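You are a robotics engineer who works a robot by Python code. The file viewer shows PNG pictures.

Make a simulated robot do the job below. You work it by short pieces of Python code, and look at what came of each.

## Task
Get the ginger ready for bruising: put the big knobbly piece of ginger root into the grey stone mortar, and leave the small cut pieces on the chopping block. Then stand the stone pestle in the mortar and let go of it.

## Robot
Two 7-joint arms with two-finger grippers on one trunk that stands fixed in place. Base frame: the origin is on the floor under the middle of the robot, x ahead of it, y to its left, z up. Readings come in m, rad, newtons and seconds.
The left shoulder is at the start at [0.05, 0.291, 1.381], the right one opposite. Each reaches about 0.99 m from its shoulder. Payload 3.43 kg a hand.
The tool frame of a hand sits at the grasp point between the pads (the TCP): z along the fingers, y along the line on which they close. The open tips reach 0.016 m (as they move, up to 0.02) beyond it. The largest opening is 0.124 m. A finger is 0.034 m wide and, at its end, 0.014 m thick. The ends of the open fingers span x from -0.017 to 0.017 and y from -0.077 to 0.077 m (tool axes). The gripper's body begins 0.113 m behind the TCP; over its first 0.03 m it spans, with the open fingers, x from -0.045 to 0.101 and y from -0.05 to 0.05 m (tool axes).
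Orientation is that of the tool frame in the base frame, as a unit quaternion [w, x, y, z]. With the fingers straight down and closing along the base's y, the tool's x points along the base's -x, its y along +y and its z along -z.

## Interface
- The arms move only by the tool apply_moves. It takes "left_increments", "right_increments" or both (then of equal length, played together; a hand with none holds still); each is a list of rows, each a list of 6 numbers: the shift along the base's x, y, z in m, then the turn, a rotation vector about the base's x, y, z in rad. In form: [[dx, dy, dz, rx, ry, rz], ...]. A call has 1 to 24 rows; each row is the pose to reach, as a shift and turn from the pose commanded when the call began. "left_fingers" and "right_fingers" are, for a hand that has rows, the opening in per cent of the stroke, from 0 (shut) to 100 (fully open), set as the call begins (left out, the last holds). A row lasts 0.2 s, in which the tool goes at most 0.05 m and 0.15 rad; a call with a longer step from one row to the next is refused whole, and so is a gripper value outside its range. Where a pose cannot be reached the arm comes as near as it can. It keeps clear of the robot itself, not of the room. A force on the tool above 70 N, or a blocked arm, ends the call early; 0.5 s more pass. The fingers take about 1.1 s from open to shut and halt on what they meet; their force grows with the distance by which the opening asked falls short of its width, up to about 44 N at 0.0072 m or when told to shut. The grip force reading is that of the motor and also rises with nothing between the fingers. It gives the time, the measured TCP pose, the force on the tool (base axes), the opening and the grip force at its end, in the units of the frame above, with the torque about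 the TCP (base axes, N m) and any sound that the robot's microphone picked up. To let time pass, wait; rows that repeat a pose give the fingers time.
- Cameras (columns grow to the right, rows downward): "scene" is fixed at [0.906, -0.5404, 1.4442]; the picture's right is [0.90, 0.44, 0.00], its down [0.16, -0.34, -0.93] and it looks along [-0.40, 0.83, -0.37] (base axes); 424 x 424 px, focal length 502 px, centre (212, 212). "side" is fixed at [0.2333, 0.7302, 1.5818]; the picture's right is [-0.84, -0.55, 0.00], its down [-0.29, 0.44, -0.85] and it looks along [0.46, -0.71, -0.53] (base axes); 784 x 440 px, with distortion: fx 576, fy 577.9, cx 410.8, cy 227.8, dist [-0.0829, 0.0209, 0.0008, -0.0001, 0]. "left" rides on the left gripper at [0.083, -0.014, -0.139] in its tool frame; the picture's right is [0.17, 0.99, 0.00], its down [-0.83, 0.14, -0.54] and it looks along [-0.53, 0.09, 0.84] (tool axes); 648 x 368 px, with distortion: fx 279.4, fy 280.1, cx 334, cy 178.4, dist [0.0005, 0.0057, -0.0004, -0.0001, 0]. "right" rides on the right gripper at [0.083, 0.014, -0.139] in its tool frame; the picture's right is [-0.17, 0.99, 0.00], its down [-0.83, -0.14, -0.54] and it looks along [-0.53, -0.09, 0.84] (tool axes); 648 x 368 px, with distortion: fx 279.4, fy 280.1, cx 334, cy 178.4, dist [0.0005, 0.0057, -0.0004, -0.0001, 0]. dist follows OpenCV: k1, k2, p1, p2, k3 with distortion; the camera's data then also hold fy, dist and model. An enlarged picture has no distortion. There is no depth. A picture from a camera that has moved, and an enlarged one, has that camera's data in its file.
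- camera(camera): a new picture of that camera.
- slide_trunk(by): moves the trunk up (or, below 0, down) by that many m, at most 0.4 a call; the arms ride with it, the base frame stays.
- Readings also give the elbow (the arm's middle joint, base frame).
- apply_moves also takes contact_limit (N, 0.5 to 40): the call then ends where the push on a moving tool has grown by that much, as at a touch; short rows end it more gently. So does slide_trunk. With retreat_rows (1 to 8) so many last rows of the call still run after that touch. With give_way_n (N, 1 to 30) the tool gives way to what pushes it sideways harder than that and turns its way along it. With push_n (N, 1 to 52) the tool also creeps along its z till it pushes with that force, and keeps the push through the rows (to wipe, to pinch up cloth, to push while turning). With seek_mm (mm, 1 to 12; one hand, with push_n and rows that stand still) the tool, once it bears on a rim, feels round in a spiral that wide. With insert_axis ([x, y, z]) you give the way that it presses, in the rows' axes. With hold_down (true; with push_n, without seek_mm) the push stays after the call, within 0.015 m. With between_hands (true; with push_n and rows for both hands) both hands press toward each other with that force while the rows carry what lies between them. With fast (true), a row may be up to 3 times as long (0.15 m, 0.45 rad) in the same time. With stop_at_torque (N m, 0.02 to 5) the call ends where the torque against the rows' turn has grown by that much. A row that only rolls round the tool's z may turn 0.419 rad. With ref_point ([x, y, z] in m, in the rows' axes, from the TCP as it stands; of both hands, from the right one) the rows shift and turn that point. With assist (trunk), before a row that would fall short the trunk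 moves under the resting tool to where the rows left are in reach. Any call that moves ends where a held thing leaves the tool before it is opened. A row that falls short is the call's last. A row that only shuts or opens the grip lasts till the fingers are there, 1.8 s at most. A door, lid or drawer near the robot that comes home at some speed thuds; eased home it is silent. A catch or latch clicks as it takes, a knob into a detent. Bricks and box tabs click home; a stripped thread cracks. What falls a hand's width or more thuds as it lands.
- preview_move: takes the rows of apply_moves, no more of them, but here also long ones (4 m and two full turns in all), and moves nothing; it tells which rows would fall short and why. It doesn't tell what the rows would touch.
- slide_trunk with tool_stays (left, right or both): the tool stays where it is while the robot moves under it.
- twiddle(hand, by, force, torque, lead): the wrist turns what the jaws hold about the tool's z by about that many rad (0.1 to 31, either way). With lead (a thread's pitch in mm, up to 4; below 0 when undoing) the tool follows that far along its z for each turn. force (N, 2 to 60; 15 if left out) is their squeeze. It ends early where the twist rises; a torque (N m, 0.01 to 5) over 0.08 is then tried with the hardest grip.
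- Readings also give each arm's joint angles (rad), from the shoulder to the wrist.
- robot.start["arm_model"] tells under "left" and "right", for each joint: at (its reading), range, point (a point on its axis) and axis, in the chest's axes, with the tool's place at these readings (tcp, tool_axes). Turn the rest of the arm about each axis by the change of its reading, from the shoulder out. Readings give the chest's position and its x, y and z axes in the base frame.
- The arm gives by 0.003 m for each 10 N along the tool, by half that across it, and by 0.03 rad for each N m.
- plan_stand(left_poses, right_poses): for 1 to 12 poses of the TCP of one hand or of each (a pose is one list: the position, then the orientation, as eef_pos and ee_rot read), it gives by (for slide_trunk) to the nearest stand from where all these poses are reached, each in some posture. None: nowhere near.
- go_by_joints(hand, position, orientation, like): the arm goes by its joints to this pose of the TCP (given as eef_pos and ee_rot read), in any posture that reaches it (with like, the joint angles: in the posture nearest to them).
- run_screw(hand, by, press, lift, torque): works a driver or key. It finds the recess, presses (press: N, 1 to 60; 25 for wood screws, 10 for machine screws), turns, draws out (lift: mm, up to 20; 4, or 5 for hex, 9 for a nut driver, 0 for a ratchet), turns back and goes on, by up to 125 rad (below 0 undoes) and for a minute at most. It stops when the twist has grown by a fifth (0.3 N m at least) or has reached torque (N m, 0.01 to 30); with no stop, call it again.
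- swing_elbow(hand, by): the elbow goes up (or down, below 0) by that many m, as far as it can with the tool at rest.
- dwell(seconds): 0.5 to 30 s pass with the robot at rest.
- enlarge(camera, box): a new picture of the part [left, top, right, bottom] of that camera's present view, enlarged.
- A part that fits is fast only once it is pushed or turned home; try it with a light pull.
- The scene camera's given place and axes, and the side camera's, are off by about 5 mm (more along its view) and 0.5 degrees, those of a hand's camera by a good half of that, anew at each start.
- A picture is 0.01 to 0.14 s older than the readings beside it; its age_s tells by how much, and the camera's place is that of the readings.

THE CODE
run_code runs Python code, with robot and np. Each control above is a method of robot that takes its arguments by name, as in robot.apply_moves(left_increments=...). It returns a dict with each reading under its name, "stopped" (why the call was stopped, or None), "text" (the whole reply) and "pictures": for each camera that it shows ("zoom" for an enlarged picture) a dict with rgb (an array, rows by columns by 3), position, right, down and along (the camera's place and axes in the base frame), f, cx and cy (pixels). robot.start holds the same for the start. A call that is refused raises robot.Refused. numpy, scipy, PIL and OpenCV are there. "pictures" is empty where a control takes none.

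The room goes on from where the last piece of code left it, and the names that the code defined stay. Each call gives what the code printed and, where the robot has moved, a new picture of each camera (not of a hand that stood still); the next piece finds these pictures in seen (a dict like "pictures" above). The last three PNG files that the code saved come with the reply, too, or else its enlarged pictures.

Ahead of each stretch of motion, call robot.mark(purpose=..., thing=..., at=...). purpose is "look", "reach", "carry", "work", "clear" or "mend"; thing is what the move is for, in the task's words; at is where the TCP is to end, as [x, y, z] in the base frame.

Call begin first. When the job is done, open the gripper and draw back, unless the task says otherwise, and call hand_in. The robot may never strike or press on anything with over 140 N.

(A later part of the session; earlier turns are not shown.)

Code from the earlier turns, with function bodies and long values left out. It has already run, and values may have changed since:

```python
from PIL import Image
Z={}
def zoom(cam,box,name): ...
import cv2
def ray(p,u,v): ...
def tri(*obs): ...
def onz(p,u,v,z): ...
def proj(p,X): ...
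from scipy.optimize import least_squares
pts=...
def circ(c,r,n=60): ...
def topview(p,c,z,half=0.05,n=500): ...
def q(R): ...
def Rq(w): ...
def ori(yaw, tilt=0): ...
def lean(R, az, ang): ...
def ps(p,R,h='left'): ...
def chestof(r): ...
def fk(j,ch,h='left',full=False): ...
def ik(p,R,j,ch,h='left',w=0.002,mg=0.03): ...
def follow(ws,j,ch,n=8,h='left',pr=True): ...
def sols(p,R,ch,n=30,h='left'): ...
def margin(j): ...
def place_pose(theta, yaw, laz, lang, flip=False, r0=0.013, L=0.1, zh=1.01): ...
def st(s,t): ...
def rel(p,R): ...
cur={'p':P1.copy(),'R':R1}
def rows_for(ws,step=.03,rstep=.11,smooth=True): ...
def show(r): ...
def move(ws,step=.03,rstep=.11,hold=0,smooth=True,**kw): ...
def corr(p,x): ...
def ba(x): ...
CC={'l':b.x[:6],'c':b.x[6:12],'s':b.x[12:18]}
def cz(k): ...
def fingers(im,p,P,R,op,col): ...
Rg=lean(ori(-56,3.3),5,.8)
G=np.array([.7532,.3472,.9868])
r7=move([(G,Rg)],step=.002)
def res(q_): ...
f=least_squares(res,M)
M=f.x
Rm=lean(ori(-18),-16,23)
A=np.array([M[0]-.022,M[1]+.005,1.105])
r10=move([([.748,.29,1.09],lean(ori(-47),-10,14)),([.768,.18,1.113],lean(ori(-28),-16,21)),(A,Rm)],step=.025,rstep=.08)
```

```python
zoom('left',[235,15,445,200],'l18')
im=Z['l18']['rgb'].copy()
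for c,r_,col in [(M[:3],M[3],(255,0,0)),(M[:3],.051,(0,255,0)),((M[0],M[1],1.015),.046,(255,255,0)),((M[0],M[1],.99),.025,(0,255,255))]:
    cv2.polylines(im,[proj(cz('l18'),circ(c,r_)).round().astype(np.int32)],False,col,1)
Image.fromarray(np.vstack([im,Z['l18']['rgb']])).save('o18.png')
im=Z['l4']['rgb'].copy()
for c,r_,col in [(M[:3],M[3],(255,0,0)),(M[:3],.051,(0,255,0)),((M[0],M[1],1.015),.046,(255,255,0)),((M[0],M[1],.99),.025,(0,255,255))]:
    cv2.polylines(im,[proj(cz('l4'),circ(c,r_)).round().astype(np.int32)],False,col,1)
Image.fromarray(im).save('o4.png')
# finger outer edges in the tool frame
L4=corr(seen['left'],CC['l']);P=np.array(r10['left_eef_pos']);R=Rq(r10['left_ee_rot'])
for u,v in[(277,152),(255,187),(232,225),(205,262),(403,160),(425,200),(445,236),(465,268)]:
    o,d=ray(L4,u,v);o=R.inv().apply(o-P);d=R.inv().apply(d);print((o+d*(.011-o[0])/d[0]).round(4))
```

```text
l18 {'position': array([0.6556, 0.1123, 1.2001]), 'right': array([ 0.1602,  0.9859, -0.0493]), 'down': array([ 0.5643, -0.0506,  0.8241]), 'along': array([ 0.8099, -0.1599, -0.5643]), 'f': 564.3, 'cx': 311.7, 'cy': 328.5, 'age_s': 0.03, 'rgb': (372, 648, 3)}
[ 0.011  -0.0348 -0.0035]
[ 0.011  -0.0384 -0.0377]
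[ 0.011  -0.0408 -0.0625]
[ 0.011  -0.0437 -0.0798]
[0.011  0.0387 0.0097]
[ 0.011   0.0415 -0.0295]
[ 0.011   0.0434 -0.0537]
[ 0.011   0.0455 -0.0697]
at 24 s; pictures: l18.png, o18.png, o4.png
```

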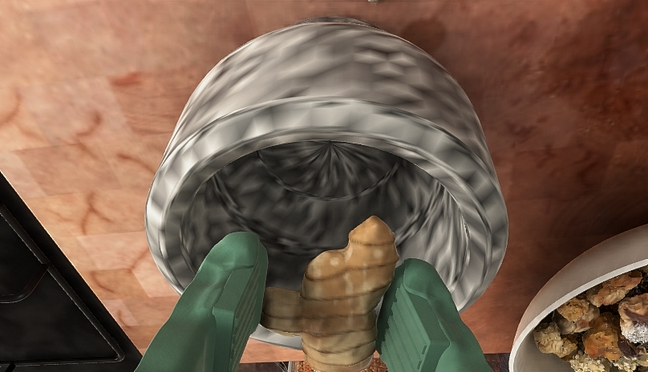

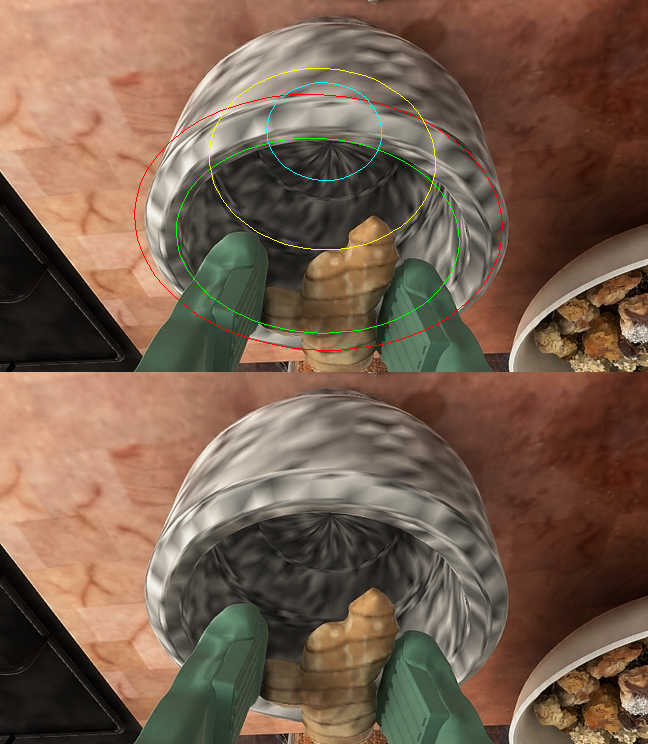

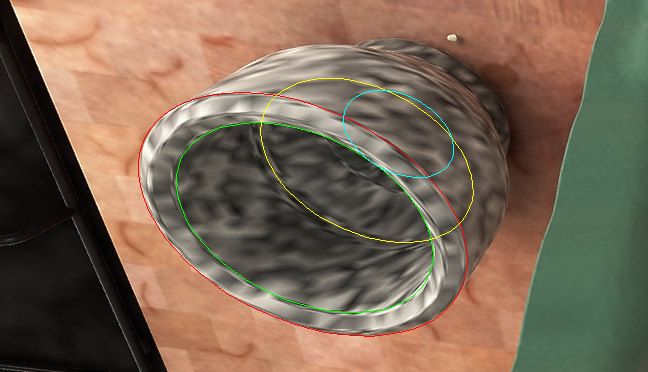

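```python
o,d=ray(cz('l18'),328,141);print('bottom',o+d*(.8072-o[0])/d[0])
MC=np.array([.8072,.081])
Rm2=lean(ori(-18),-16,21)
B=np.array([MC[0]+.001,MC[1]-.0005,1.026])
robot.mark(purpose='carry',thing='big piece of ginger root',at=B.tolist())
r11=move([(B+[-.008,.0025,.045],Rm2),(B,Rm2)],step=.008,contact_limit=3)
zoom('left',[190,60,490,330],'l19')
zoom('scene',[284,246,402,384],'c19')
```

```text
bottom [0.8072     0.08142858 0.99362484]
{'stopped': None, 'time_s': 27.5, 'left_eef_pos': [0.8081, 0.0815, 1.0273], 'left_ee_rot': [0.18, 0.155, 0.971, -0.022], 'left_wrist_force': [0.0, -0.3, 0.1], 'left_torque': [-0.02, 0.03, -0.04], 'left_opening': 0.0374, 'left_gripper_force': 21.0, 'left_joint angles': [1.883, -0.195, -2.18, 0.337, -0.953, 0.41, 2.04]}
["left joints allow a turn about the tool's z of: [5.411, -1.047]", 'trunk travel left (down, up): [-0.529, 0.062]', 'chest position: [0.0308, 0.001, 1.3881]']
l19 {'position': array([0.6804, 0.1059, 1.1282]), 'right': array([ 0.1558,  0.9868, -0.0455]), 'down': array([ 0.594 , -0.0568,  0.8025]), 'along': array([ 0.7892, -0.152 , -0.5949]), 'f': 386.2, 'cx': 315.6, 'cy': 162.9, 'age_s': 0.054, 'rgb': (372, 648, 3)}
c19 {'position': array([ 0.906 , -0.5404,  1.4442]), 'right': array([0.8999, 0.436 , 0.    ]), 'down': array([ 0.1628, -0.336 , -0.9277]), 'along': array([-0.4045,  0.8349, -0.3733]), 'f': 1543.3, 'cx': -190.5, 'cy': -104.5, 'age_s': 0.093, 'rgb': (424, 424, 3)}
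at 27 s; pictures: scene, left, side, l19.png, c19.png
```

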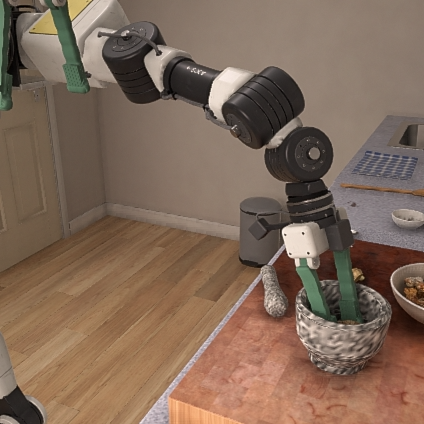

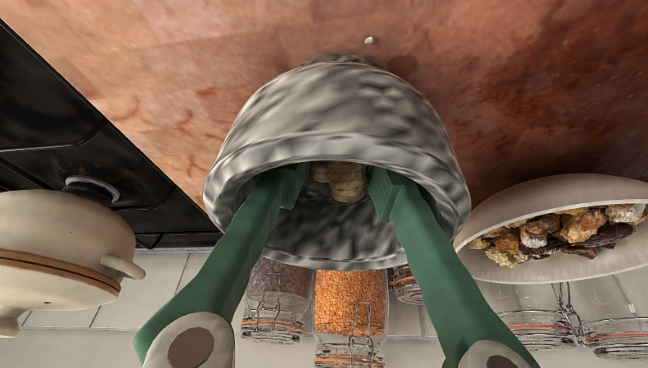

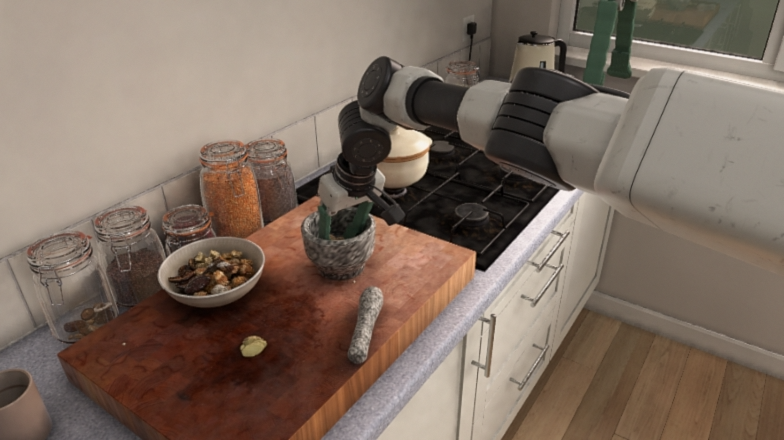

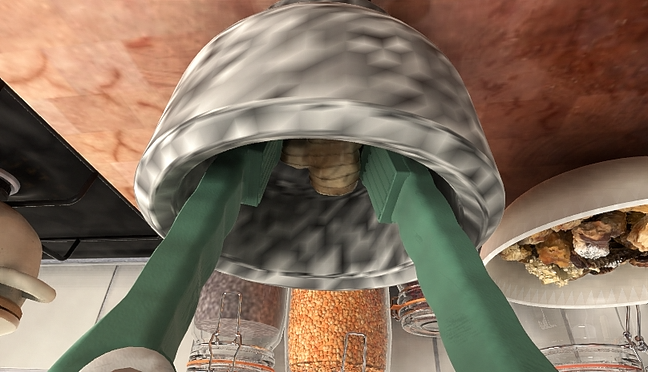

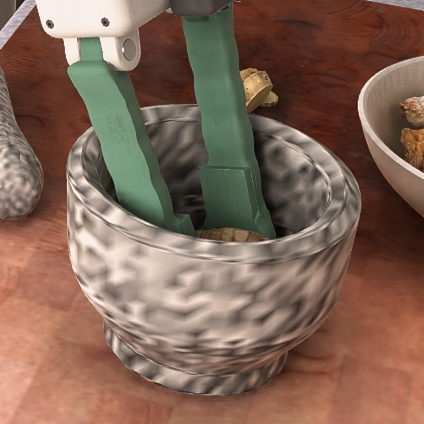

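```python
C=np.array([.79,.088,1.125])
robot.mark(purpose='clear',thing='big piece of ginger root',at=C.tolist())
r12=robot.apply_moves(left_increments=[[0]*6],left_fingers=36);show(r12)
r13=move([(B+[-.008,.0025,.045],Rm2),(C,Rm2)],step=.018)
zoom('left',[245,10,435,180],'l20')
```

```text
{'stopped': None, 'time_s': 28.0, 'left_eef_pos': [0.8077, 0.0812, 1.0268], 'left_ee_rot': [0.181, 0.155, 0.971, -0.021], 'left_wrist_force': [-0.2, -0.3, 0.4], 'left_torque': [0.0, -0.01, 0.0], 'left_opening': 0.0452, 'left_gripper_force': 0.1, 'left_joint angles': [1.883, -0.195, -2.175, 0.339, -0.955, 0.405, 2.039]}
["left joints allow a turn about the tool's z of: [5.411, -1.047]", 'trunk travel left (down, up): [-0.529, 0.062]', 'chest position: [0.0302, 0.0005, 1.3885]']
{'stopped': None, 'time_s': 29.7, 'left_eef_pos': [0.7893, 0.087, 1.1256], 'left_ee_rot': [0.181, 0.154, 0.971, -0.021], 'left_wrist_force': [0.6, 0.0, -0.3], 'left_torque': [0.05, 0.03, 0.01], 'left_opening': 0.0452, 'left_gripper_force': 0.1, 'left_joint angles': [2.066, -0.031, -1.922, 0.668, -1.14, 0.216, 2.046]}
["left joints allow a turn about the tool's z of: [5.585, -1.396]", 'trunk travel left (down, up): [-0.529, 0.062]', 'chest position: [0.0301, 0.0006, 1.3884]']
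l20 {'position': array([0.6627, 0.111 , 1.226 ]), 'right': array([ 0.1562,  0.9867, -0.0453]), 'down': array([ 0.5938, -0.0571,  0.8026]), 'along': array([ 0.7894, -0.1523, -0.5947]), 'f': 614.0, 'cx': 310.7, 'cy': 368.4, 'age_s': 0.03, 'rgb': (372, 648, 3)}
at 30 s; pictures: scene, left, side, l20.png
```

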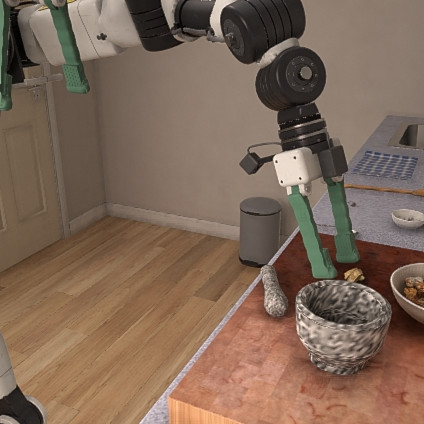

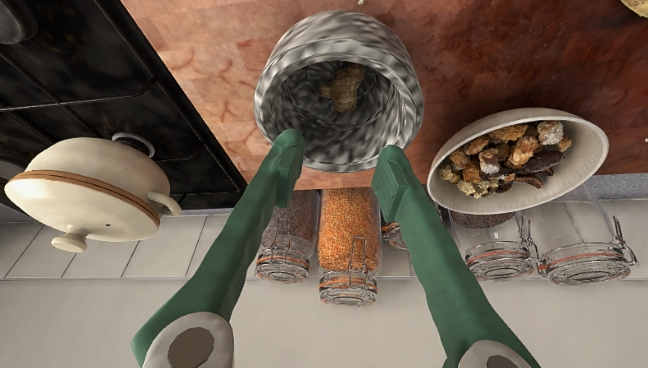

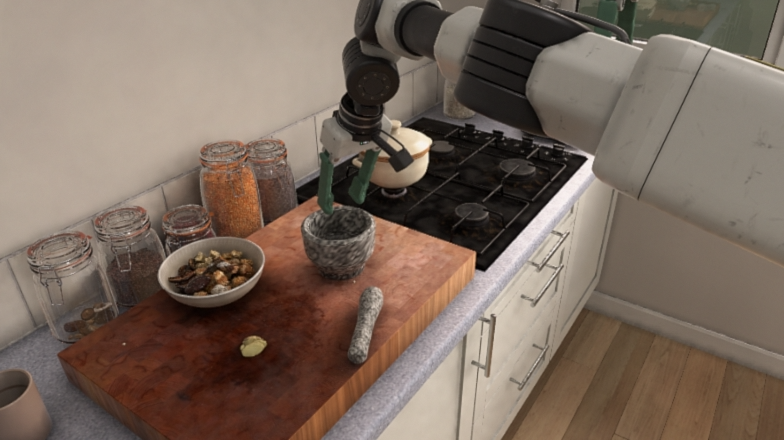

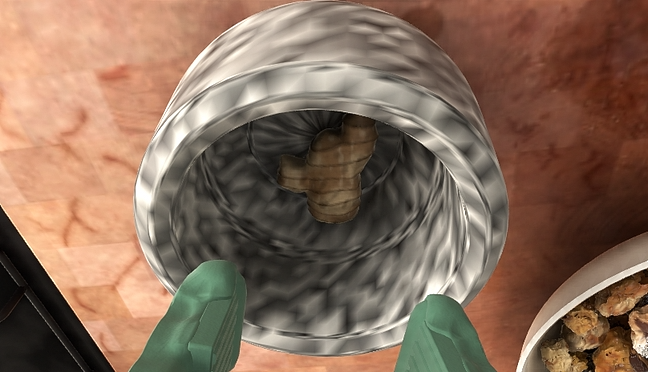

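```python
a=topview(cz('l20'),MC,1.004,half=.06,n=600);a=(255*(a/255.)**.65).astype(np.uint8)
cv2.circle(a,(300,300),int(.05/.12*600),(255,0,0));cv2.circle(a,(300,300),3,(255,0,0))
Image.fromarray(a).save('t.png')
HE=tri((cz('s3'),349,387),(cz('l3'),562,110),(cz('l6'),309,37),(cz('l9'),124,46),(cz('l16'),267,39));print('handle end',HE)
HC=tri((cz('s3'),424,97),(cz('l3'),148,240),(cz('c3'),220,296));print('head',HC)
# profile: (distance from handle end, radius)
prof=np.array([(0,.009),(.005,.014),(.012,.0145),(.04,.0135),(.065,.013),(.085,.0155),(.11,.0195),(.125,.0195),(.135,.015),(.141,.006)])
def pestle_pts(he,ax):
    u=np.cross(ax,[0.3,0.2,1]);u/=np.linalg.norm(u);v=np.cross(ax,u);t=np.linspace(0,2*np.pi,30)
    return [he+ax*s+r_*(np.outer(np.cos(t),u)+np.outer(np.sin(t),v)) for s,r_ in prof]
he=HE[0];ax=HC[0]-he;print(np.linalg.norm(ax));ax/=np.linalg.norm(ax);print(ax,np.degrees(np.arctan2(ax[1],ax[0])))
def drawp(k,he,ax):
    im=Z[k]['rgb'].copy()
    for c in pestle_pts(he,ax): cv2.polylines(im,[proj(cz(k),c).round().astype(np.int32)],False,(0,255,255),1)
    return im
Image.fromarray(np.vstack([drawp('l3',he,ax),drawp('l16',he,ax)])).save('p1.png')
Image.fromarray(np.hstack([drawp('s3',he,ax)[:424,200:600],drawp('c3',he,ax)])).save('p2.png')
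```

```text
handle end (array([0.6327, 0.2599, 0.9822]), [0.0002, 0.0001, 0.0014, 0.0009, 0.0017])
head (array([0.6897, 0.1434, 0.9896]), [0.0016, 0.0017, 0.0005])
0.1299076980013117
[ 0.43877307 -0.89679058  0.05696352] -63.928865721540795
at 30 s; pictures: t.png, p1.png, p2.png
```

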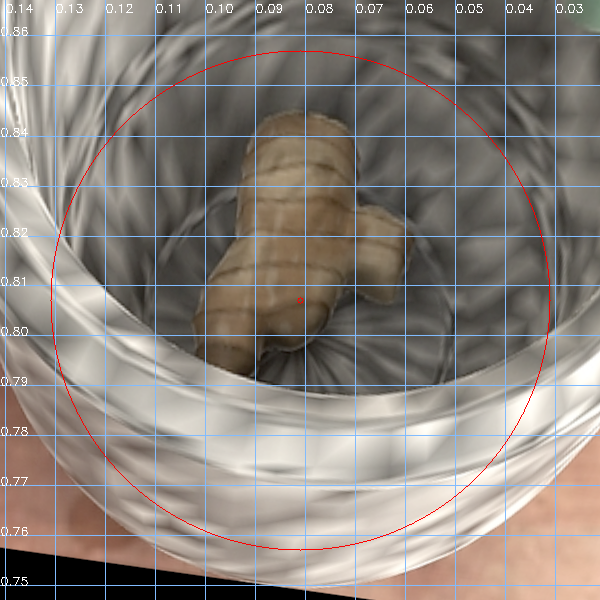

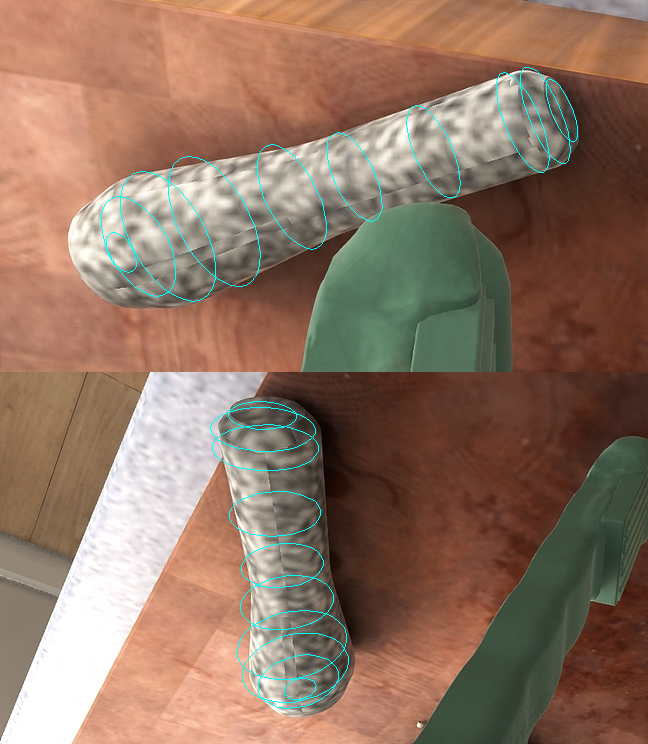

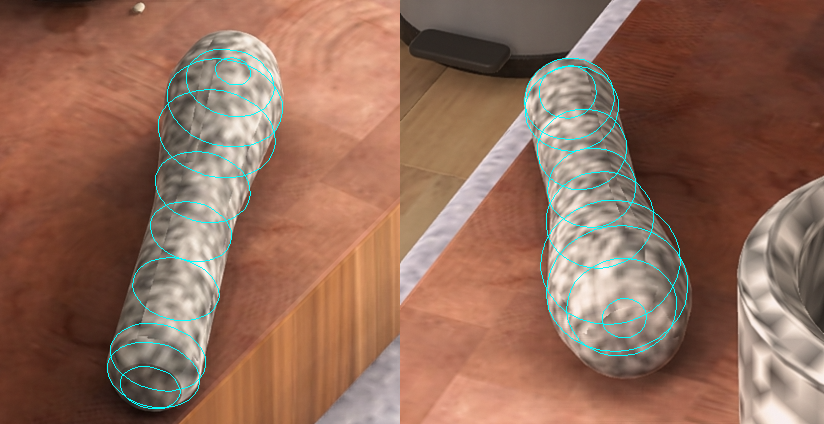

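```python
he=np.array([.6335,.260,.983]);hc=np.array([.6902,.1428,.9878]);pax=(hc-he)/np.linalg.norm(hc-he)
def grasp_pose(theta,s=.038):
    R=ori(-64,theta);th=np.radians(theta)
    low=.010*np.sin(th)+.012*np.cos(th)+.008
    c=he+pax*s                       # contact point on the axis
    off=R.apply([.006,0,.009])
    P=c-off;P[2]=.969+low+.001
    return P,R
def put_pose(Pg,Rgp,yaw,laz,lang,head):
    a_t=Rgp.inv().apply(pax);h_t=Rgp.inv().apply(hc-Pg)
    ang=np.degrees(np.arccos(a_t[2]))
    R=lean(ori(yaw,-ang),laz+180,lang)
    return np.array(head)-R.apply(h_t),R
chn=chestof(r13);jn=np.array(r13['left_joint angles'])
nook=np.r_[MC+.023*np.array([-.707,-.707]),1.017]
for theta in (30,38):
    Pg,Rgp=grasp_pose(theta)
    for yaw in(-150,-165,-180,-195):
        Pp,Rp=put_pose(Pg,Rgp,yaw,222,20,nook)
        Po,Ro=put_pose(Pg,Rgp,yaw,222,5,nook+[0,0,.085])
        Pu,Ru=put_pose(Pg,Rgp,-64,116,50,hc+[0,0,.01])
        Pv,Rv=put_pose(Pg,Rgp,-115,100,22,hc+[0.01,0,.08])
        ws=[(Pg+[-.01,.02,.05],Rgp),(Pg,Rgp),(Pu,Ru),(Pv,Rv),(Po,Ro),(Pp,Rp)]
        j,W=follow(ws,jn,chn,n=6,pr=False)
        print(theta,yaw,Pp.round(3),Rp.apply([0,0,1]).round(2),round(W,3),j.round(2),robot.preview_move(left_increments=[rel(*w) for w in ws])['text'])
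```

```text
30 -150 [0.761 0.039 1.1  ] [ 0.85  0.51 -0.14] 0.007 [ 1.66 -0.37 -1.83  0.62 -1.25 -1.42 -0.11] left hand would fall short: row 4, 5, 6 (row 4: the arm would meet the robot's body; short by 0.057 m and 0.576 rad; another posture of the arm reaches the last pose; with assist the robot looks for a place from which the rows are in reach)
30 -165 [0.76  0.042 1.1  ] [ 0.94  0.3  -0.17] 0.0 [ 1.91 -0.37 -2.37  1.03 -1.34 -0.94  0.31] left hand would fall short: row 4, 5, 6 (row 4: the arm would meet the robot's body; short by 0.057 m and 0.576 rad; another posture of the arm reaches the last pose; with assist the robot looks for a place from which the rows are in reach)
30 -180 [0.759 0.044 1.1  ] [ 0.97  0.08 -0.21] 0.0 [ 2.09 -0.3  -2.54  1.37 -1.04 -0.94  0.21] left hand would fall short: row 4, 5, 6 (row 4: the arm would meet the robot's body; short by 0.057 m and 0.576 rad; another posture of the arm reaches the last pose; with assist the robot looks for a place from which the rows are in reach)
30 -195 [0.759 0.046 1.101] [ 0.95 -0.14 -0.27] 0.0 [ 2.16 -0.05 -2.54  1.58 -0.43 -1.02 -0.47] left hand would fall short: row 4, 5, 6 (row 4: the arm would meet the robot's body; short by 0.057 m and 0.576 rad; another posture of the arm reaches the last pose; with assist the robot looks for a place from which the rows are in reach)
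38 -150 [0.76  0.039 1.101] [ 0.82  0.51 -0.28] 0.004 [ 1.72 -0.37 -1.8   0.62 -1.35 -1.26 -0.07] left hand would fall short: row 4, 5, 6 (row 4: the arm would meet the robot's body; short by 0.021 m and 0.209 rad; another posture of the arm reaches the last pose; with assist the robot looks for a place from which the rows are in reach)
38 -165 [0.759 0.041 1.101] [ 0.9   0.31 -0.3 ] 0.0 [ 2.   -0.37 -2.38  1.08 -1.29 -0.73  0.28] left hand would fall short: row 4, 5, 6 (row 4: the arm would meet the robot's body; short by 0.021 m and 0.209 rad; another posture of the arm reaches the last pose; with assist the robot looks for a place from which the rows are in reach)
38 -180 [0.758 0.044 1.102] [ 0.93  0.11 -0.34] 0.0 [ 2.17 -0.3  -2.54  1.39 -0.98 -0.74  0.17] left hand would fall short: row 4, 5, 6 (row 4: the arm would meet the robot's body; short by 0.021 m and 0.209 rad; another posture of the arm reaches the last pose; with assist the robot looks for a place from which the rows are in reach)
38 -195 [0.759 0.046 1.102] [ 0.91 -0.09 -0.4 ] 0.0 [ 2.24 -0.11 -2.54  1.56 -0.58 -0.81 -0.3 ] left hand would fall short: row 4, 5 (row 4: the arm would meet the robot's body; short by 0.021 m and 0.209 rad; another posture of the arm reaches the last pose; with assist the robot looks for a place from which the rows are in reach)
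at 30 s; pictures: scene, side
```

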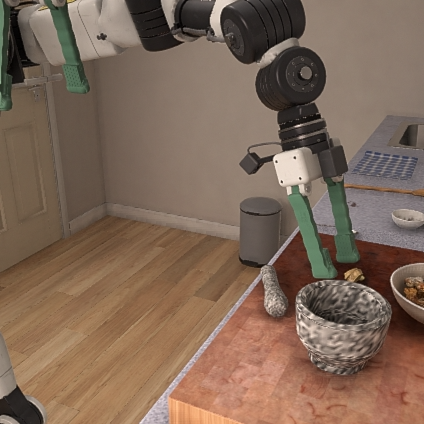

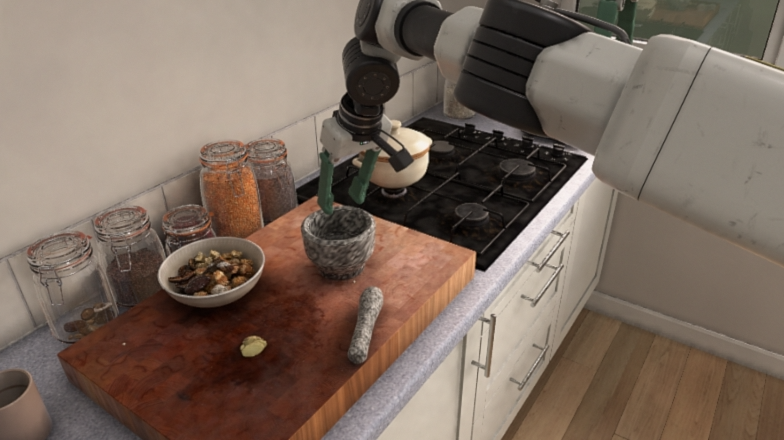

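```python
theta=36
Pg,Rgp=grasp_pose(theta)
for yaw in(-180,-195,-210,-225):
  for lo in (5,18):
    Pp,Rp=put_pose(Pg,Rgp,yaw,222,20,nook)
    Po,Ro=put_pose(Pg,Rgp,yaw,222,lo,nook+[0,0,.078])
    Pu,Ru=put_pose(Pg,Rgp,-80,100,58,hc+[0,0,.01])
    Pv,Rv=put_pose(Pg,Rgp,-150,40,28,hc+[0.0,0,.05])
    Pw,Rw=put_pose(Pg,Rgp,yaw+10,222,0,hc+[0.03,-.03,.11])
    ws=[(Pg+[-.01,.02,.05],Rgp),(Pg,Rgp),(Pu,Ru),(Pv,Rv),(Pw,Rw),(Po,Ro),(Pp,Rp),(Pp+Rp.apply([0,0,-.08]),Rp)]
    j,W=follow(ws[:-1],jn,chn,n=6,pr=False)
    print(yaw,lo,Pp.round(3),Rp.apply([0,0,1]).round(2),round(W,3),j.round(2),robot.preview_move(left_increments=[rel(*w) for w in ws])['text'][:140])
```

```text
-180 5 [0.759 0.044 1.101] [ 0.94  0.1  -0.31] 0.0 [ 2.15 -0.3  -2.54  1.39 -1.   -0.79  0.18] left hand would fall short: row 8 (row 8: the arm would meet the robot's body; short by 0.02 m and 0.0 rad; another posture of the arm reach
-180 18 [0.759 0.044 1.101] [ 0.94  0.1  -0.31] 0.0 [ 2.15 -0.3  -2.54  1.39 -1.   -0.79  0.18] left hand would fall short: row 6, 8 (row 6: the arm would meet the robot's body; short by 0.078 m and 0.384 rad; another posture of the arm
-195 5 [0.759 0.046 1.102] [ 0.92 -0.11 -0.37] 0.0 [ 2.22 -0.1  -2.54  1.56 -0.56 -0.87 -0.33] every row is in reach
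-195 18 [0.759 0.046 1.102] [ 0.92 -0.11 -0.37] 0.0 [ 2.22 -0.1  -2.54  1.56 -0.56 -0.87 -0.33] every row is in reach
-210 5 [0.759 0.048 1.103] [ 0.85 -0.3  -0.44] 0.0 [ 2.23  0.1  -2.54  1.62 -0.12 -0.73 -0.92] left hand would fall short: row 5, 6, 7, 8 (row 5: joint 5, 7 at its end (1 is at the shoulder); short by 0.027 m and 1.728 rad; another pos
-210 18 [0.759 0.048 1.103] [ 0.85 -0.3  -0.44] 0.0 [ 2.23  0.1  -2.54  1.62 -0.12 -0.73 -0.92] left hand would fall short: row 5, 6, 7, 8 (row 5: joint 5, 7 at its end (1 is at the shoulder); short by 0.027 m and 1.728 rad; another pos
-225 5 [0.761 0.05  1.104] [ 0.73 -0.46 -0.51] 0.0 [ 2.22  0.22 -2.54  1.57  0.06 -0.42 -1.25] left hand would fall short: row 5, 6, 7, 8 (row 5: joint 5, 7 at its end (1 is at the shoulder); short by 0.024 m and 1.484 rad; another pos
-225 18 [0.761 0.05  1.104] [ 0.73 -0.46 -0.51] 0.0 [ 2.22  0.22 -2.54  1.57  0.06 -0.42 -1.25] left hand would fall short: row 5, 6, 7, 8 (row 5: joint 5, 7 at its end (1 is at the shoulder); short by 0.024 m and 1.484 rad; another pos
at 30 s; pictures: scene, side
```

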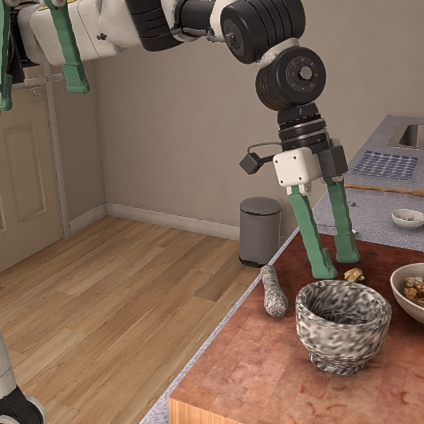

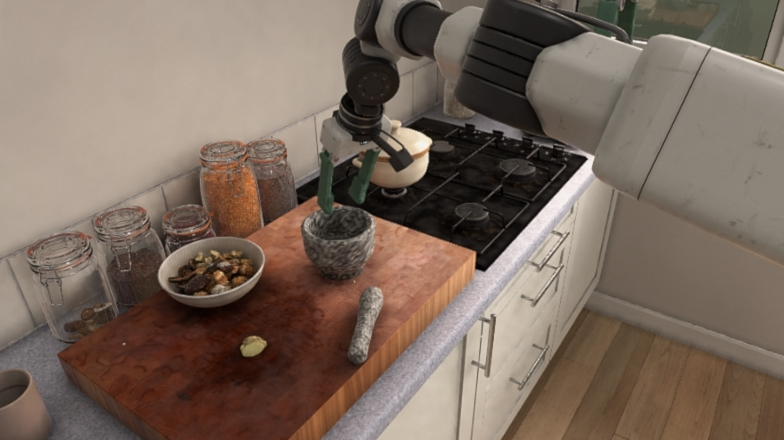

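```python
print(Pg)
robot.mark(purpose='reach',thing='stone pestle',at=Pg.tolist())
r14=move([([.70,.185,1.105],ori(-44,30)),(Pg+[-.003,.006,.04],Rgp)],step=.028,rstep=.1,left_fingers=42)
zoom('left',[245,90,435,280],'l21')
zoom('scene',[225,215,320,325],'c21')
zoom('side',[310,270,420,380],'s21')
for k in('l21','c21','s21'):
    im=Z[k]['rgb'].copy();fingers(im,cz(k),np.array(r14['left_eef_pos']),Rq(r14['left_ee_rot']),r14['left_opening'],(255,255,0));fingers(im,cz(k),Pg,Rgp,.028,(0,255,255))
    cv2.polylines(im,[proj(cz(k),[he,hc]).round().astype(np.int32)],False,(255,0,0),1)
    Image.fromarray(im).save('o'+k+'.png')
```

```text
[0.64984668 0.22620791 0.99358606]
{'stopped': None, 'time_s': 31.9, 'left_eef_pos': [0.6473, 0.2321, 1.035], 'left_ee_rot': [0.263, 0.505, 0.805, -0.164], 'left_wrist_force': [-0.1, 0.1, -0.4], 'left_torque': [-0.02, 0.0, -0.01], 'left_opening': 0.0523, 'left_gripper_force': 0.0, 'left_joint angles': [1.84, 0.826, -1.74, 1.562, -0.764, 0.188, 1.236]}
["left joints allow a turn about the tool's z of: [4.538, -1.92]", 'trunk travel left (down, up): [-0.529, 0.062]', 'chest position: [0.0305, 0.0007, 1.3885]']
l21 {'position': array([0.5694, 0.3607, 1.0996]), 'right': array([ 0.8277,  0.5531, -0.0952]), 'down': array([ 0.2777, -0.2561,  0.9259]), 'along': array([ 0.4876, -0.7928, -0.3655]), 'f': 548.6, 'cx': 312.1, 'cy': 173.0, 'age_s': 0.029, 'rgb': (372, 648, 3)}
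c21 {'position': array([ 0.906 , -0.5404,  1.4442]), 'right': array([0.8999, 0.436 , 0.    ]), 'down': array([ 0.1628, -0.336 , -0.9277]), 'along': array([-0.4045,  0.8349, -0.3733]), 'f': 1936.2, 'cx': -21.2, 'cy': -11.6, 'age_s': 0.068, 'rgb': (424, 424, 3)}
s21 {'position': array([0.2333, 0.7302, 1.5818]), 'right': array([-0.8373, -0.5468,  0.    ]), 'down': array([-0.2887,  0.4421, -0.8493]), 'along': array([ 0.4644, -0.7111, -0.528 ]), 'f': 2304.6, 'cx': 576.7, 'cy': -168.3, 'age_s': 0.052, 'rgb': (443, 784, 3)}
at 32 s; pictures: scene, left, side, ol21.png, oc21.png, os21.png
```

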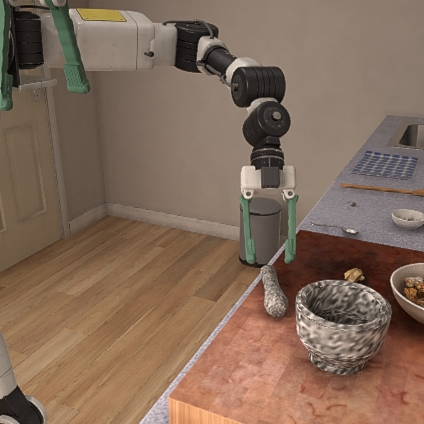

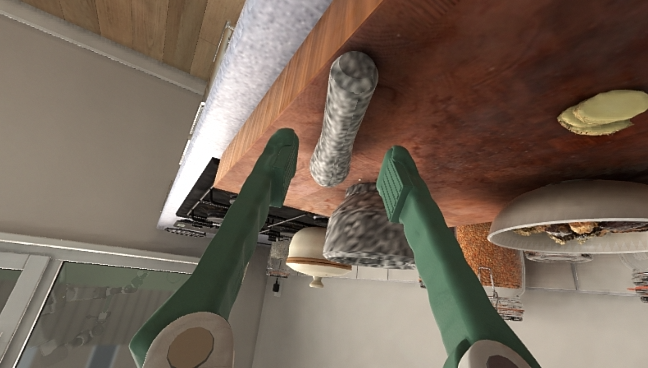

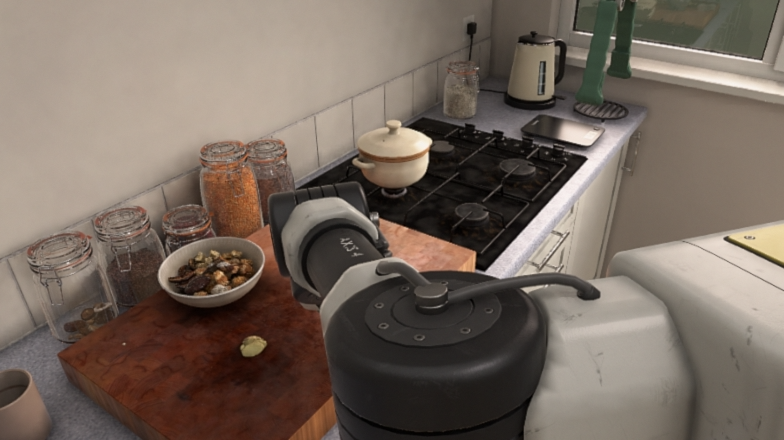

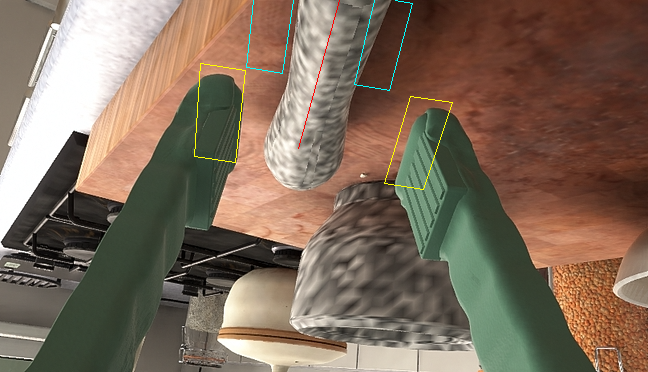

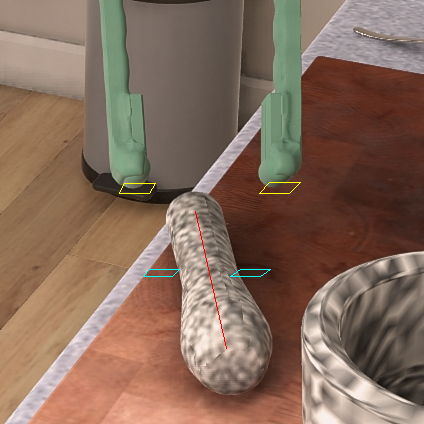

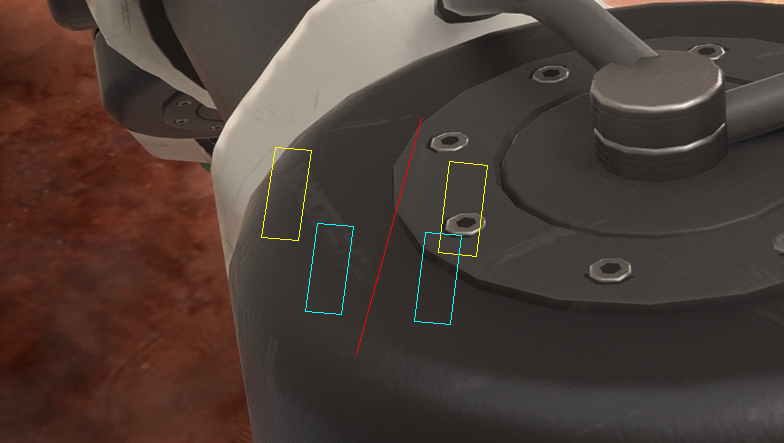

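```python
Pg=Pg+[.0005,.0003,-.001]
robot.mark(purpose='reach',thing='stone pestle',at=Pg.tolist())
r15=move([(Pg,Rgp)],step=.007,contact_limit=4)
if r15 and abs(r15['left_eef_pos'][2]-Pg[2])<.005:
    r16=robot.apply_moves(left_increments=[[0]*6],left_fingers=0);show(r16)
zoom('left',[245,70,435,260],'l22')
zoom('scene',[225,225,320,335],'c22')
zoom('right',[410,100,560,210],'r22')
```

```text
{'stopped': None, 'time_s': 34.1, 'left_eef_pos': [0.6509, 0.2272, 0.9931], 'left_ee_rot': [0.264, 0.503, 0.807, -0.163], 'left_wrist_force': [-0.1, 0.8, 0.7], 'left_torque': [0.0, 0.03, 0.01], 'left_opening': 0.0523, 'left_gripper_force': 0.1, 'left_joint angles': [1.761, 0.789, -1.747, 1.501, -0.71, 0.169, 1.192]}
["left joints allow a turn about the tool's z of: [4.538, -1.92]", 'trunk travel left (down, up): [-0.529, 0.062]', 'chest position: [0.0303, 0.0004, 1.3885]']
{'stopped': None, 'time_s': 35.0, 'left_eef_pos': [0.6509, 0.2273, 0.993], 'left_ee_rot': [0.264, 0.503, 0.807, -0.163], 'left_wrist_force': [0.2, -0.3, 0.3], 'left_torque': [0.03, 0.01, 0.02], 'left_opening': 0.0265, 'left_gripper_force': 44.2, 'left_joint angles': [1.761, 0.789, -1.747, 1.501, -0.709, 0.169, 1.192]}
["left joints allow a turn about the tool's z of: [4.538, -1.92]", 'trunk travel left (down, up): [-0.529, 0.062]', 'chest position: [0.0303, 0.0004, 1.3885]']
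l22 {'position': array([0.5726, 0.3544, 1.0577]), 'right': array([ 0.8273,  0.5535, -0.0963]), 'down': array([ 0.2788, -0.2556,  0.9257]), 'along': array([ 0.4878, -0.7927, -0.3658]), 'f': 548.6, 'cx': 312.1, 'cy': 212.1, 'age_s': 0.034, 'rgb': (372, 648, 3)}
c22 {'position': array([ 0.906 , -0.5404,  1.4442]), 'right': array([0.8999, 0.436 , 0.    ]), 'down': array([ 0.1628, -0.336 , -0.9277]), 'along': array([-0.4045,  0.8349, -0.3733]), 'f': 1936.2, 'cx': -21.2, 'cy': -50.1, 'age_s': 0.074, 'rgb': (424, 424, 3)}
r22 {'position': array([ 0.3471, -0.0373,  1.4885]), 'right': array([ 0.1665,  0.9861, -0.0014]), 'down': array([ 0.8301, -0.1394,  0.5399]), 'along': array([ 0.5322, -0.091 , -0.8417]), 'f': 947.8, 'cx': -187.2, 'cy': 265.0, 'age_s': 0.038, 'rgb': (372, 648, 3)}
at 35 s; pictures: scene, left, side, l22.png, c22.png, r22.png
```

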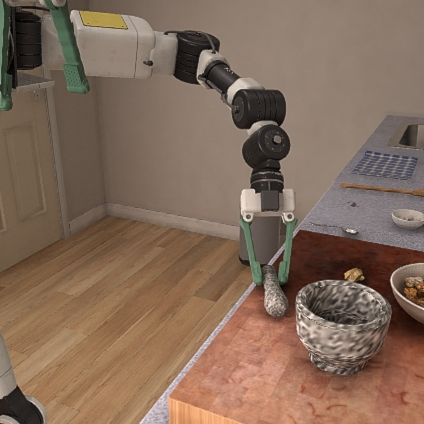

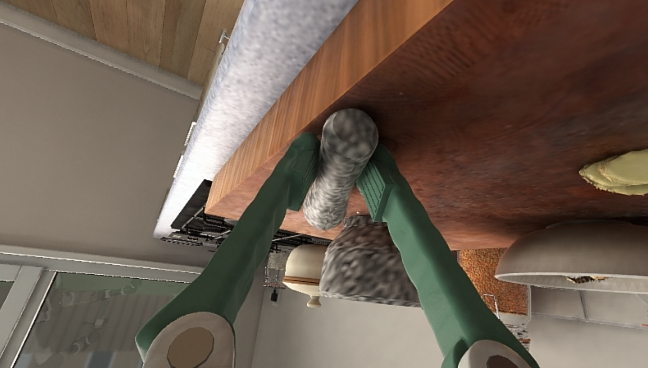

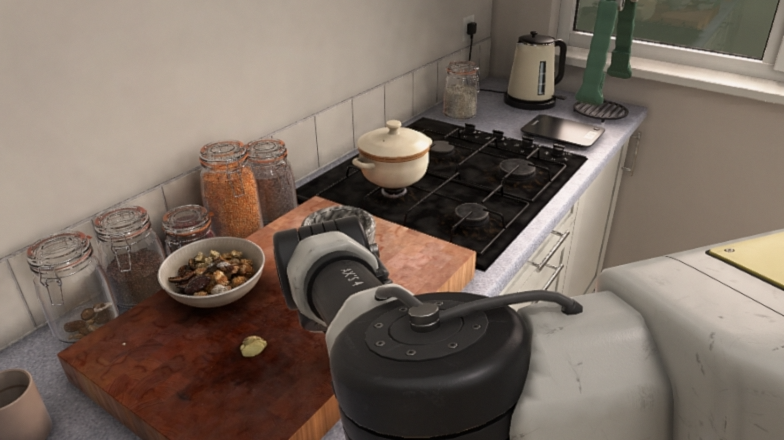

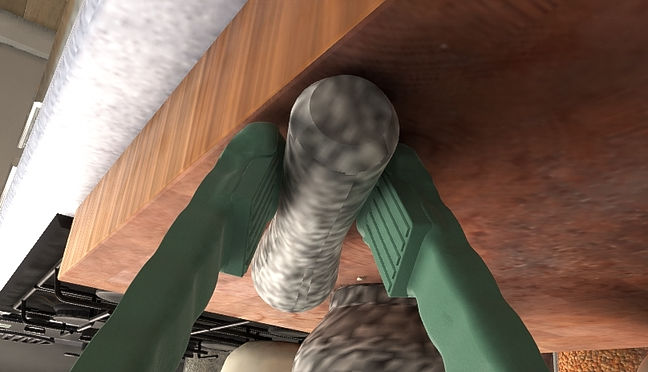

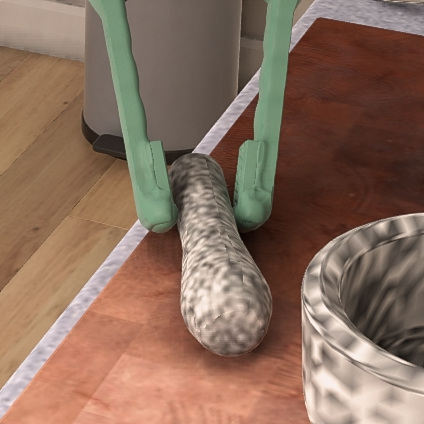

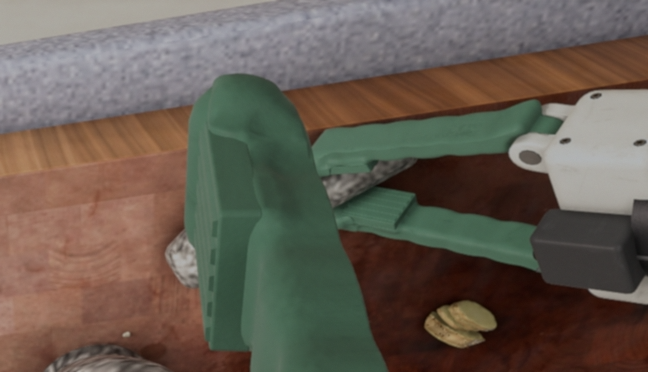

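```python
Pgm=np.array(r16['left_eef_pos']);Rgm=Rq(r16['left_ee_rot'])
def inplane(yaw,lang,head): return put_pose(Pg,Rgp,yaw,yaw+180,lang,head)
w1=[inplane(-70,76,hc+[0,0,.007]),inplane(-90,57,hc+[0,0,.015]),inplane(-120,42,hc+[-.005,0,.03]),inplane(-150,28,hc+[-.005,0,.055]),inplane(-177,12,hc+[.005,-.005,.09])]
w2=[inplane(-190,2,hc+[.045,-.04,.112]),put_pose(Pg,Rgp,-195,222,8,nook+[0,0,.078]),put_pose(Pg,Rgp,-195,222,20,nook)]
print(robot.preview_move(left_increments=[rel(*w) for w in w1+w2])['text'])
j=np.array(r16['left_joint angles']);chn=chestof(r16)
RF=np.array([[.43,-.053+s*.07,z] for s in(-1,1) for z in(1.335,1.4,1.46)])
for w in w1+w2:
    j,W=follow([w],j,chn,n=5,pr=False);p_,_,Pj,_=fk(j,chn,full=True)
    arm=np.vstack([np.linspace(Pj[3],Pj[4],10),np.linspace(Pj[4],Pj[5],4),np.linspace(Pj[5],p_,8)])
    print(w[0].round(3),j.round(2),round(W,3),np.linalg.norm(arm[:,None]-RF[None],axis=2).min().round(3),np.hypot(*(w[0][:2]-MC)).round(3))
robot.mark(purpose='carry',thing='stone pestle',at=w2[-1][0].tolist())
if 'every row' in robot.preview_move(left_increments=[rel(*w) for w in w1+w2])['text']:
    r17=move(w1,step=.014,rstep=.125)
    zoom('left',[245,70,435,260],'l23')
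```

```text
every row is in reach
[0.661 0.226 1.025] [ 1.95  0.57 -1.85  1.33 -1.02  0.25  1.17] 0.0 0.348 0.206
[0.691 0.216 1.06 ] [ 2.09  0.16 -2.13  0.9  -1.24  0.48  0.77] 0.0 0.269 0.178
[0.714 0.191 1.092] [ 2.18 -0.05 -2.34  0.88 -1.22  0.48  0.4 ] 0.0 0.192 0.144
[0.717 0.16  1.128] [ 2.34 -0.   -2.34  1.31 -1.06  0.14  0.24] 0.0 0.153 0.12
[0.706 0.138 1.17 ] [ 2.49  0.13 -2.37  1.74 -0.82 -0.3   0.04] 0.0 0.131 0.116
[0.73  0.103 1.192] [ 2.49  0.18 -2.41  1.78 -0.57 -0.49 -0.22] 0.0 0.152 0.08
[0.773 0.057 1.186] [ 2.4   0.05 -2.45  1.61 -0.48 -0.56 -0.36] 0.0 0.14 0.041
[0.76  0.045 1.102] [ 2.22 -0.1  -2.53  1.56 -0.56 -0.87 -0.34] 0.0 0.111 0.06
{'stopped': None, 'time_s': 39.7, 'left_eef_pos': [0.7073, 0.1382, 1.1689], 'left_ee_rot': [-0.009, 0.926, 0.024, 0.376], 'left_wrist_force': [0.2, 0.0, -3.0], 'left_torque': [-0.01, 0.02, 0.01], 'left_opening': 0.0265, 'left_gripper_force': 44.1, 'left_joint angles': [2.388, 0.229, -2.192, 1.73, -0.962, -0.377, -0.054]}
["left joints allow a turn about the tool's z of: [3.142, -3.316]", 'trunk travel left (down, up): [-0.529, 0.062]', 'chest position: [0.0309, -0.0002, 1.3883]']
l23 {'position': array([0.6679, 0.1494, 1.3282]), 'right': array([ 0.1687, -0.9787,  0.117 ]), 'down': array([-0.9631, -0.189 , -0.1917]), 'along': array([ 0.2098, -0.0804, -0.9744]), 'f': 548.6, 'cx': 312.1, 'cy': 212.1, 'age_s': 0.024, 'rgb': (372, 648, 3)}
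at 40 s; pictures: scene, left, side, l23.png
```

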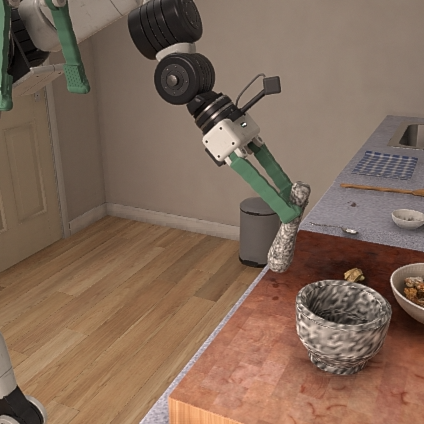

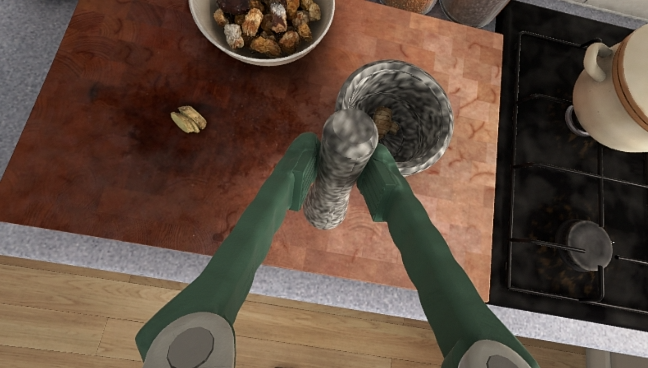

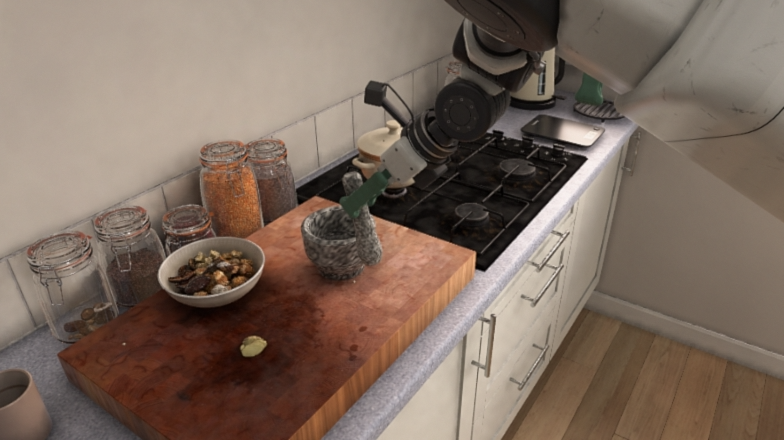

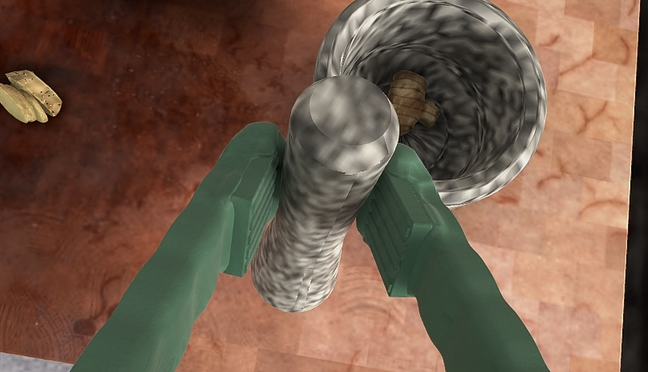

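```python
zoom('left',[325,52,465,182],'l24')
zoom('scene',[240,170,350,280],'c24')
P=np.array(r17['left_eef_pos']);R=Rq(r17['left_ee_rot'])
prof=np.array([(0,.009),(.006,.014),(.04,.0133),(.07,.012),(.1,.015),(.13,.0188),(.145,.014),(.152,.005)])
he_t=Rgm.inv().apply(he+[.0005,.0003,0]-Pgm);a_t=Rgm.inv().apply(pax);print(he_t,a_t)
Image.fromarray(drawp('c24',P+R.apply(he_t),R.apply(a_t))).save('p.png')
a=topview(cz('l24'),MC,1.006,half=.07,n=560);a=(255*(a/255.)**.65).astype(np.uint8);cv2.circle(a,(280,280),3,(255,0,0))
cv2.circle(a,(int(280-(nook[1]-MC[1])*4000),int(280-(nook[0]-MC[0])*4000)),75,(255,255,0))
b_=topview(cz('l24'),MC,1.0596,half=.07,n=560);cv2.circle(b_,(280,280),261,(255,0,0));cv2.circle(b_,(280,280),204,(255,0,0))
Image.fromarray(np.hstack([a,b_])).save('t.png')
```

```text
l24 {'position': array([0.6679, 0.1494, 1.3282]), 'right': array([ 0.1687, -0.9787,  0.117 ]), 'down': array([-0.9631, -0.189 , -0.1917]), 'along': array([ 0.2098, -0.0804, -0.9744]), 'f': 802.7, 'cx': 148.7, 'cy': 361.7, 'age_s': 0.024, 'rgb': (372, 648, 3)}
c24 {'position': array([ 0.906 , -0.5404,  1.4442]), 'right': array([0.8999, 0.436 , 0.    ]), 'down': array([ 0.1628, -0.336 , -0.9277]), 'along': array([-0.4045,  0.8349, -0.3733]), 'f': 1936.2, 'cx': -107.9, 'cy': 161.9, 'age_s': 0.096, 'rgb': (424, 424, 3)}
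[ 0.03583408 -0.00063419 -0.01378863] [-0.82874684 -0.00617509  0.55958962]
at 40 s; pictures: c24.png, p.png, t.png
```

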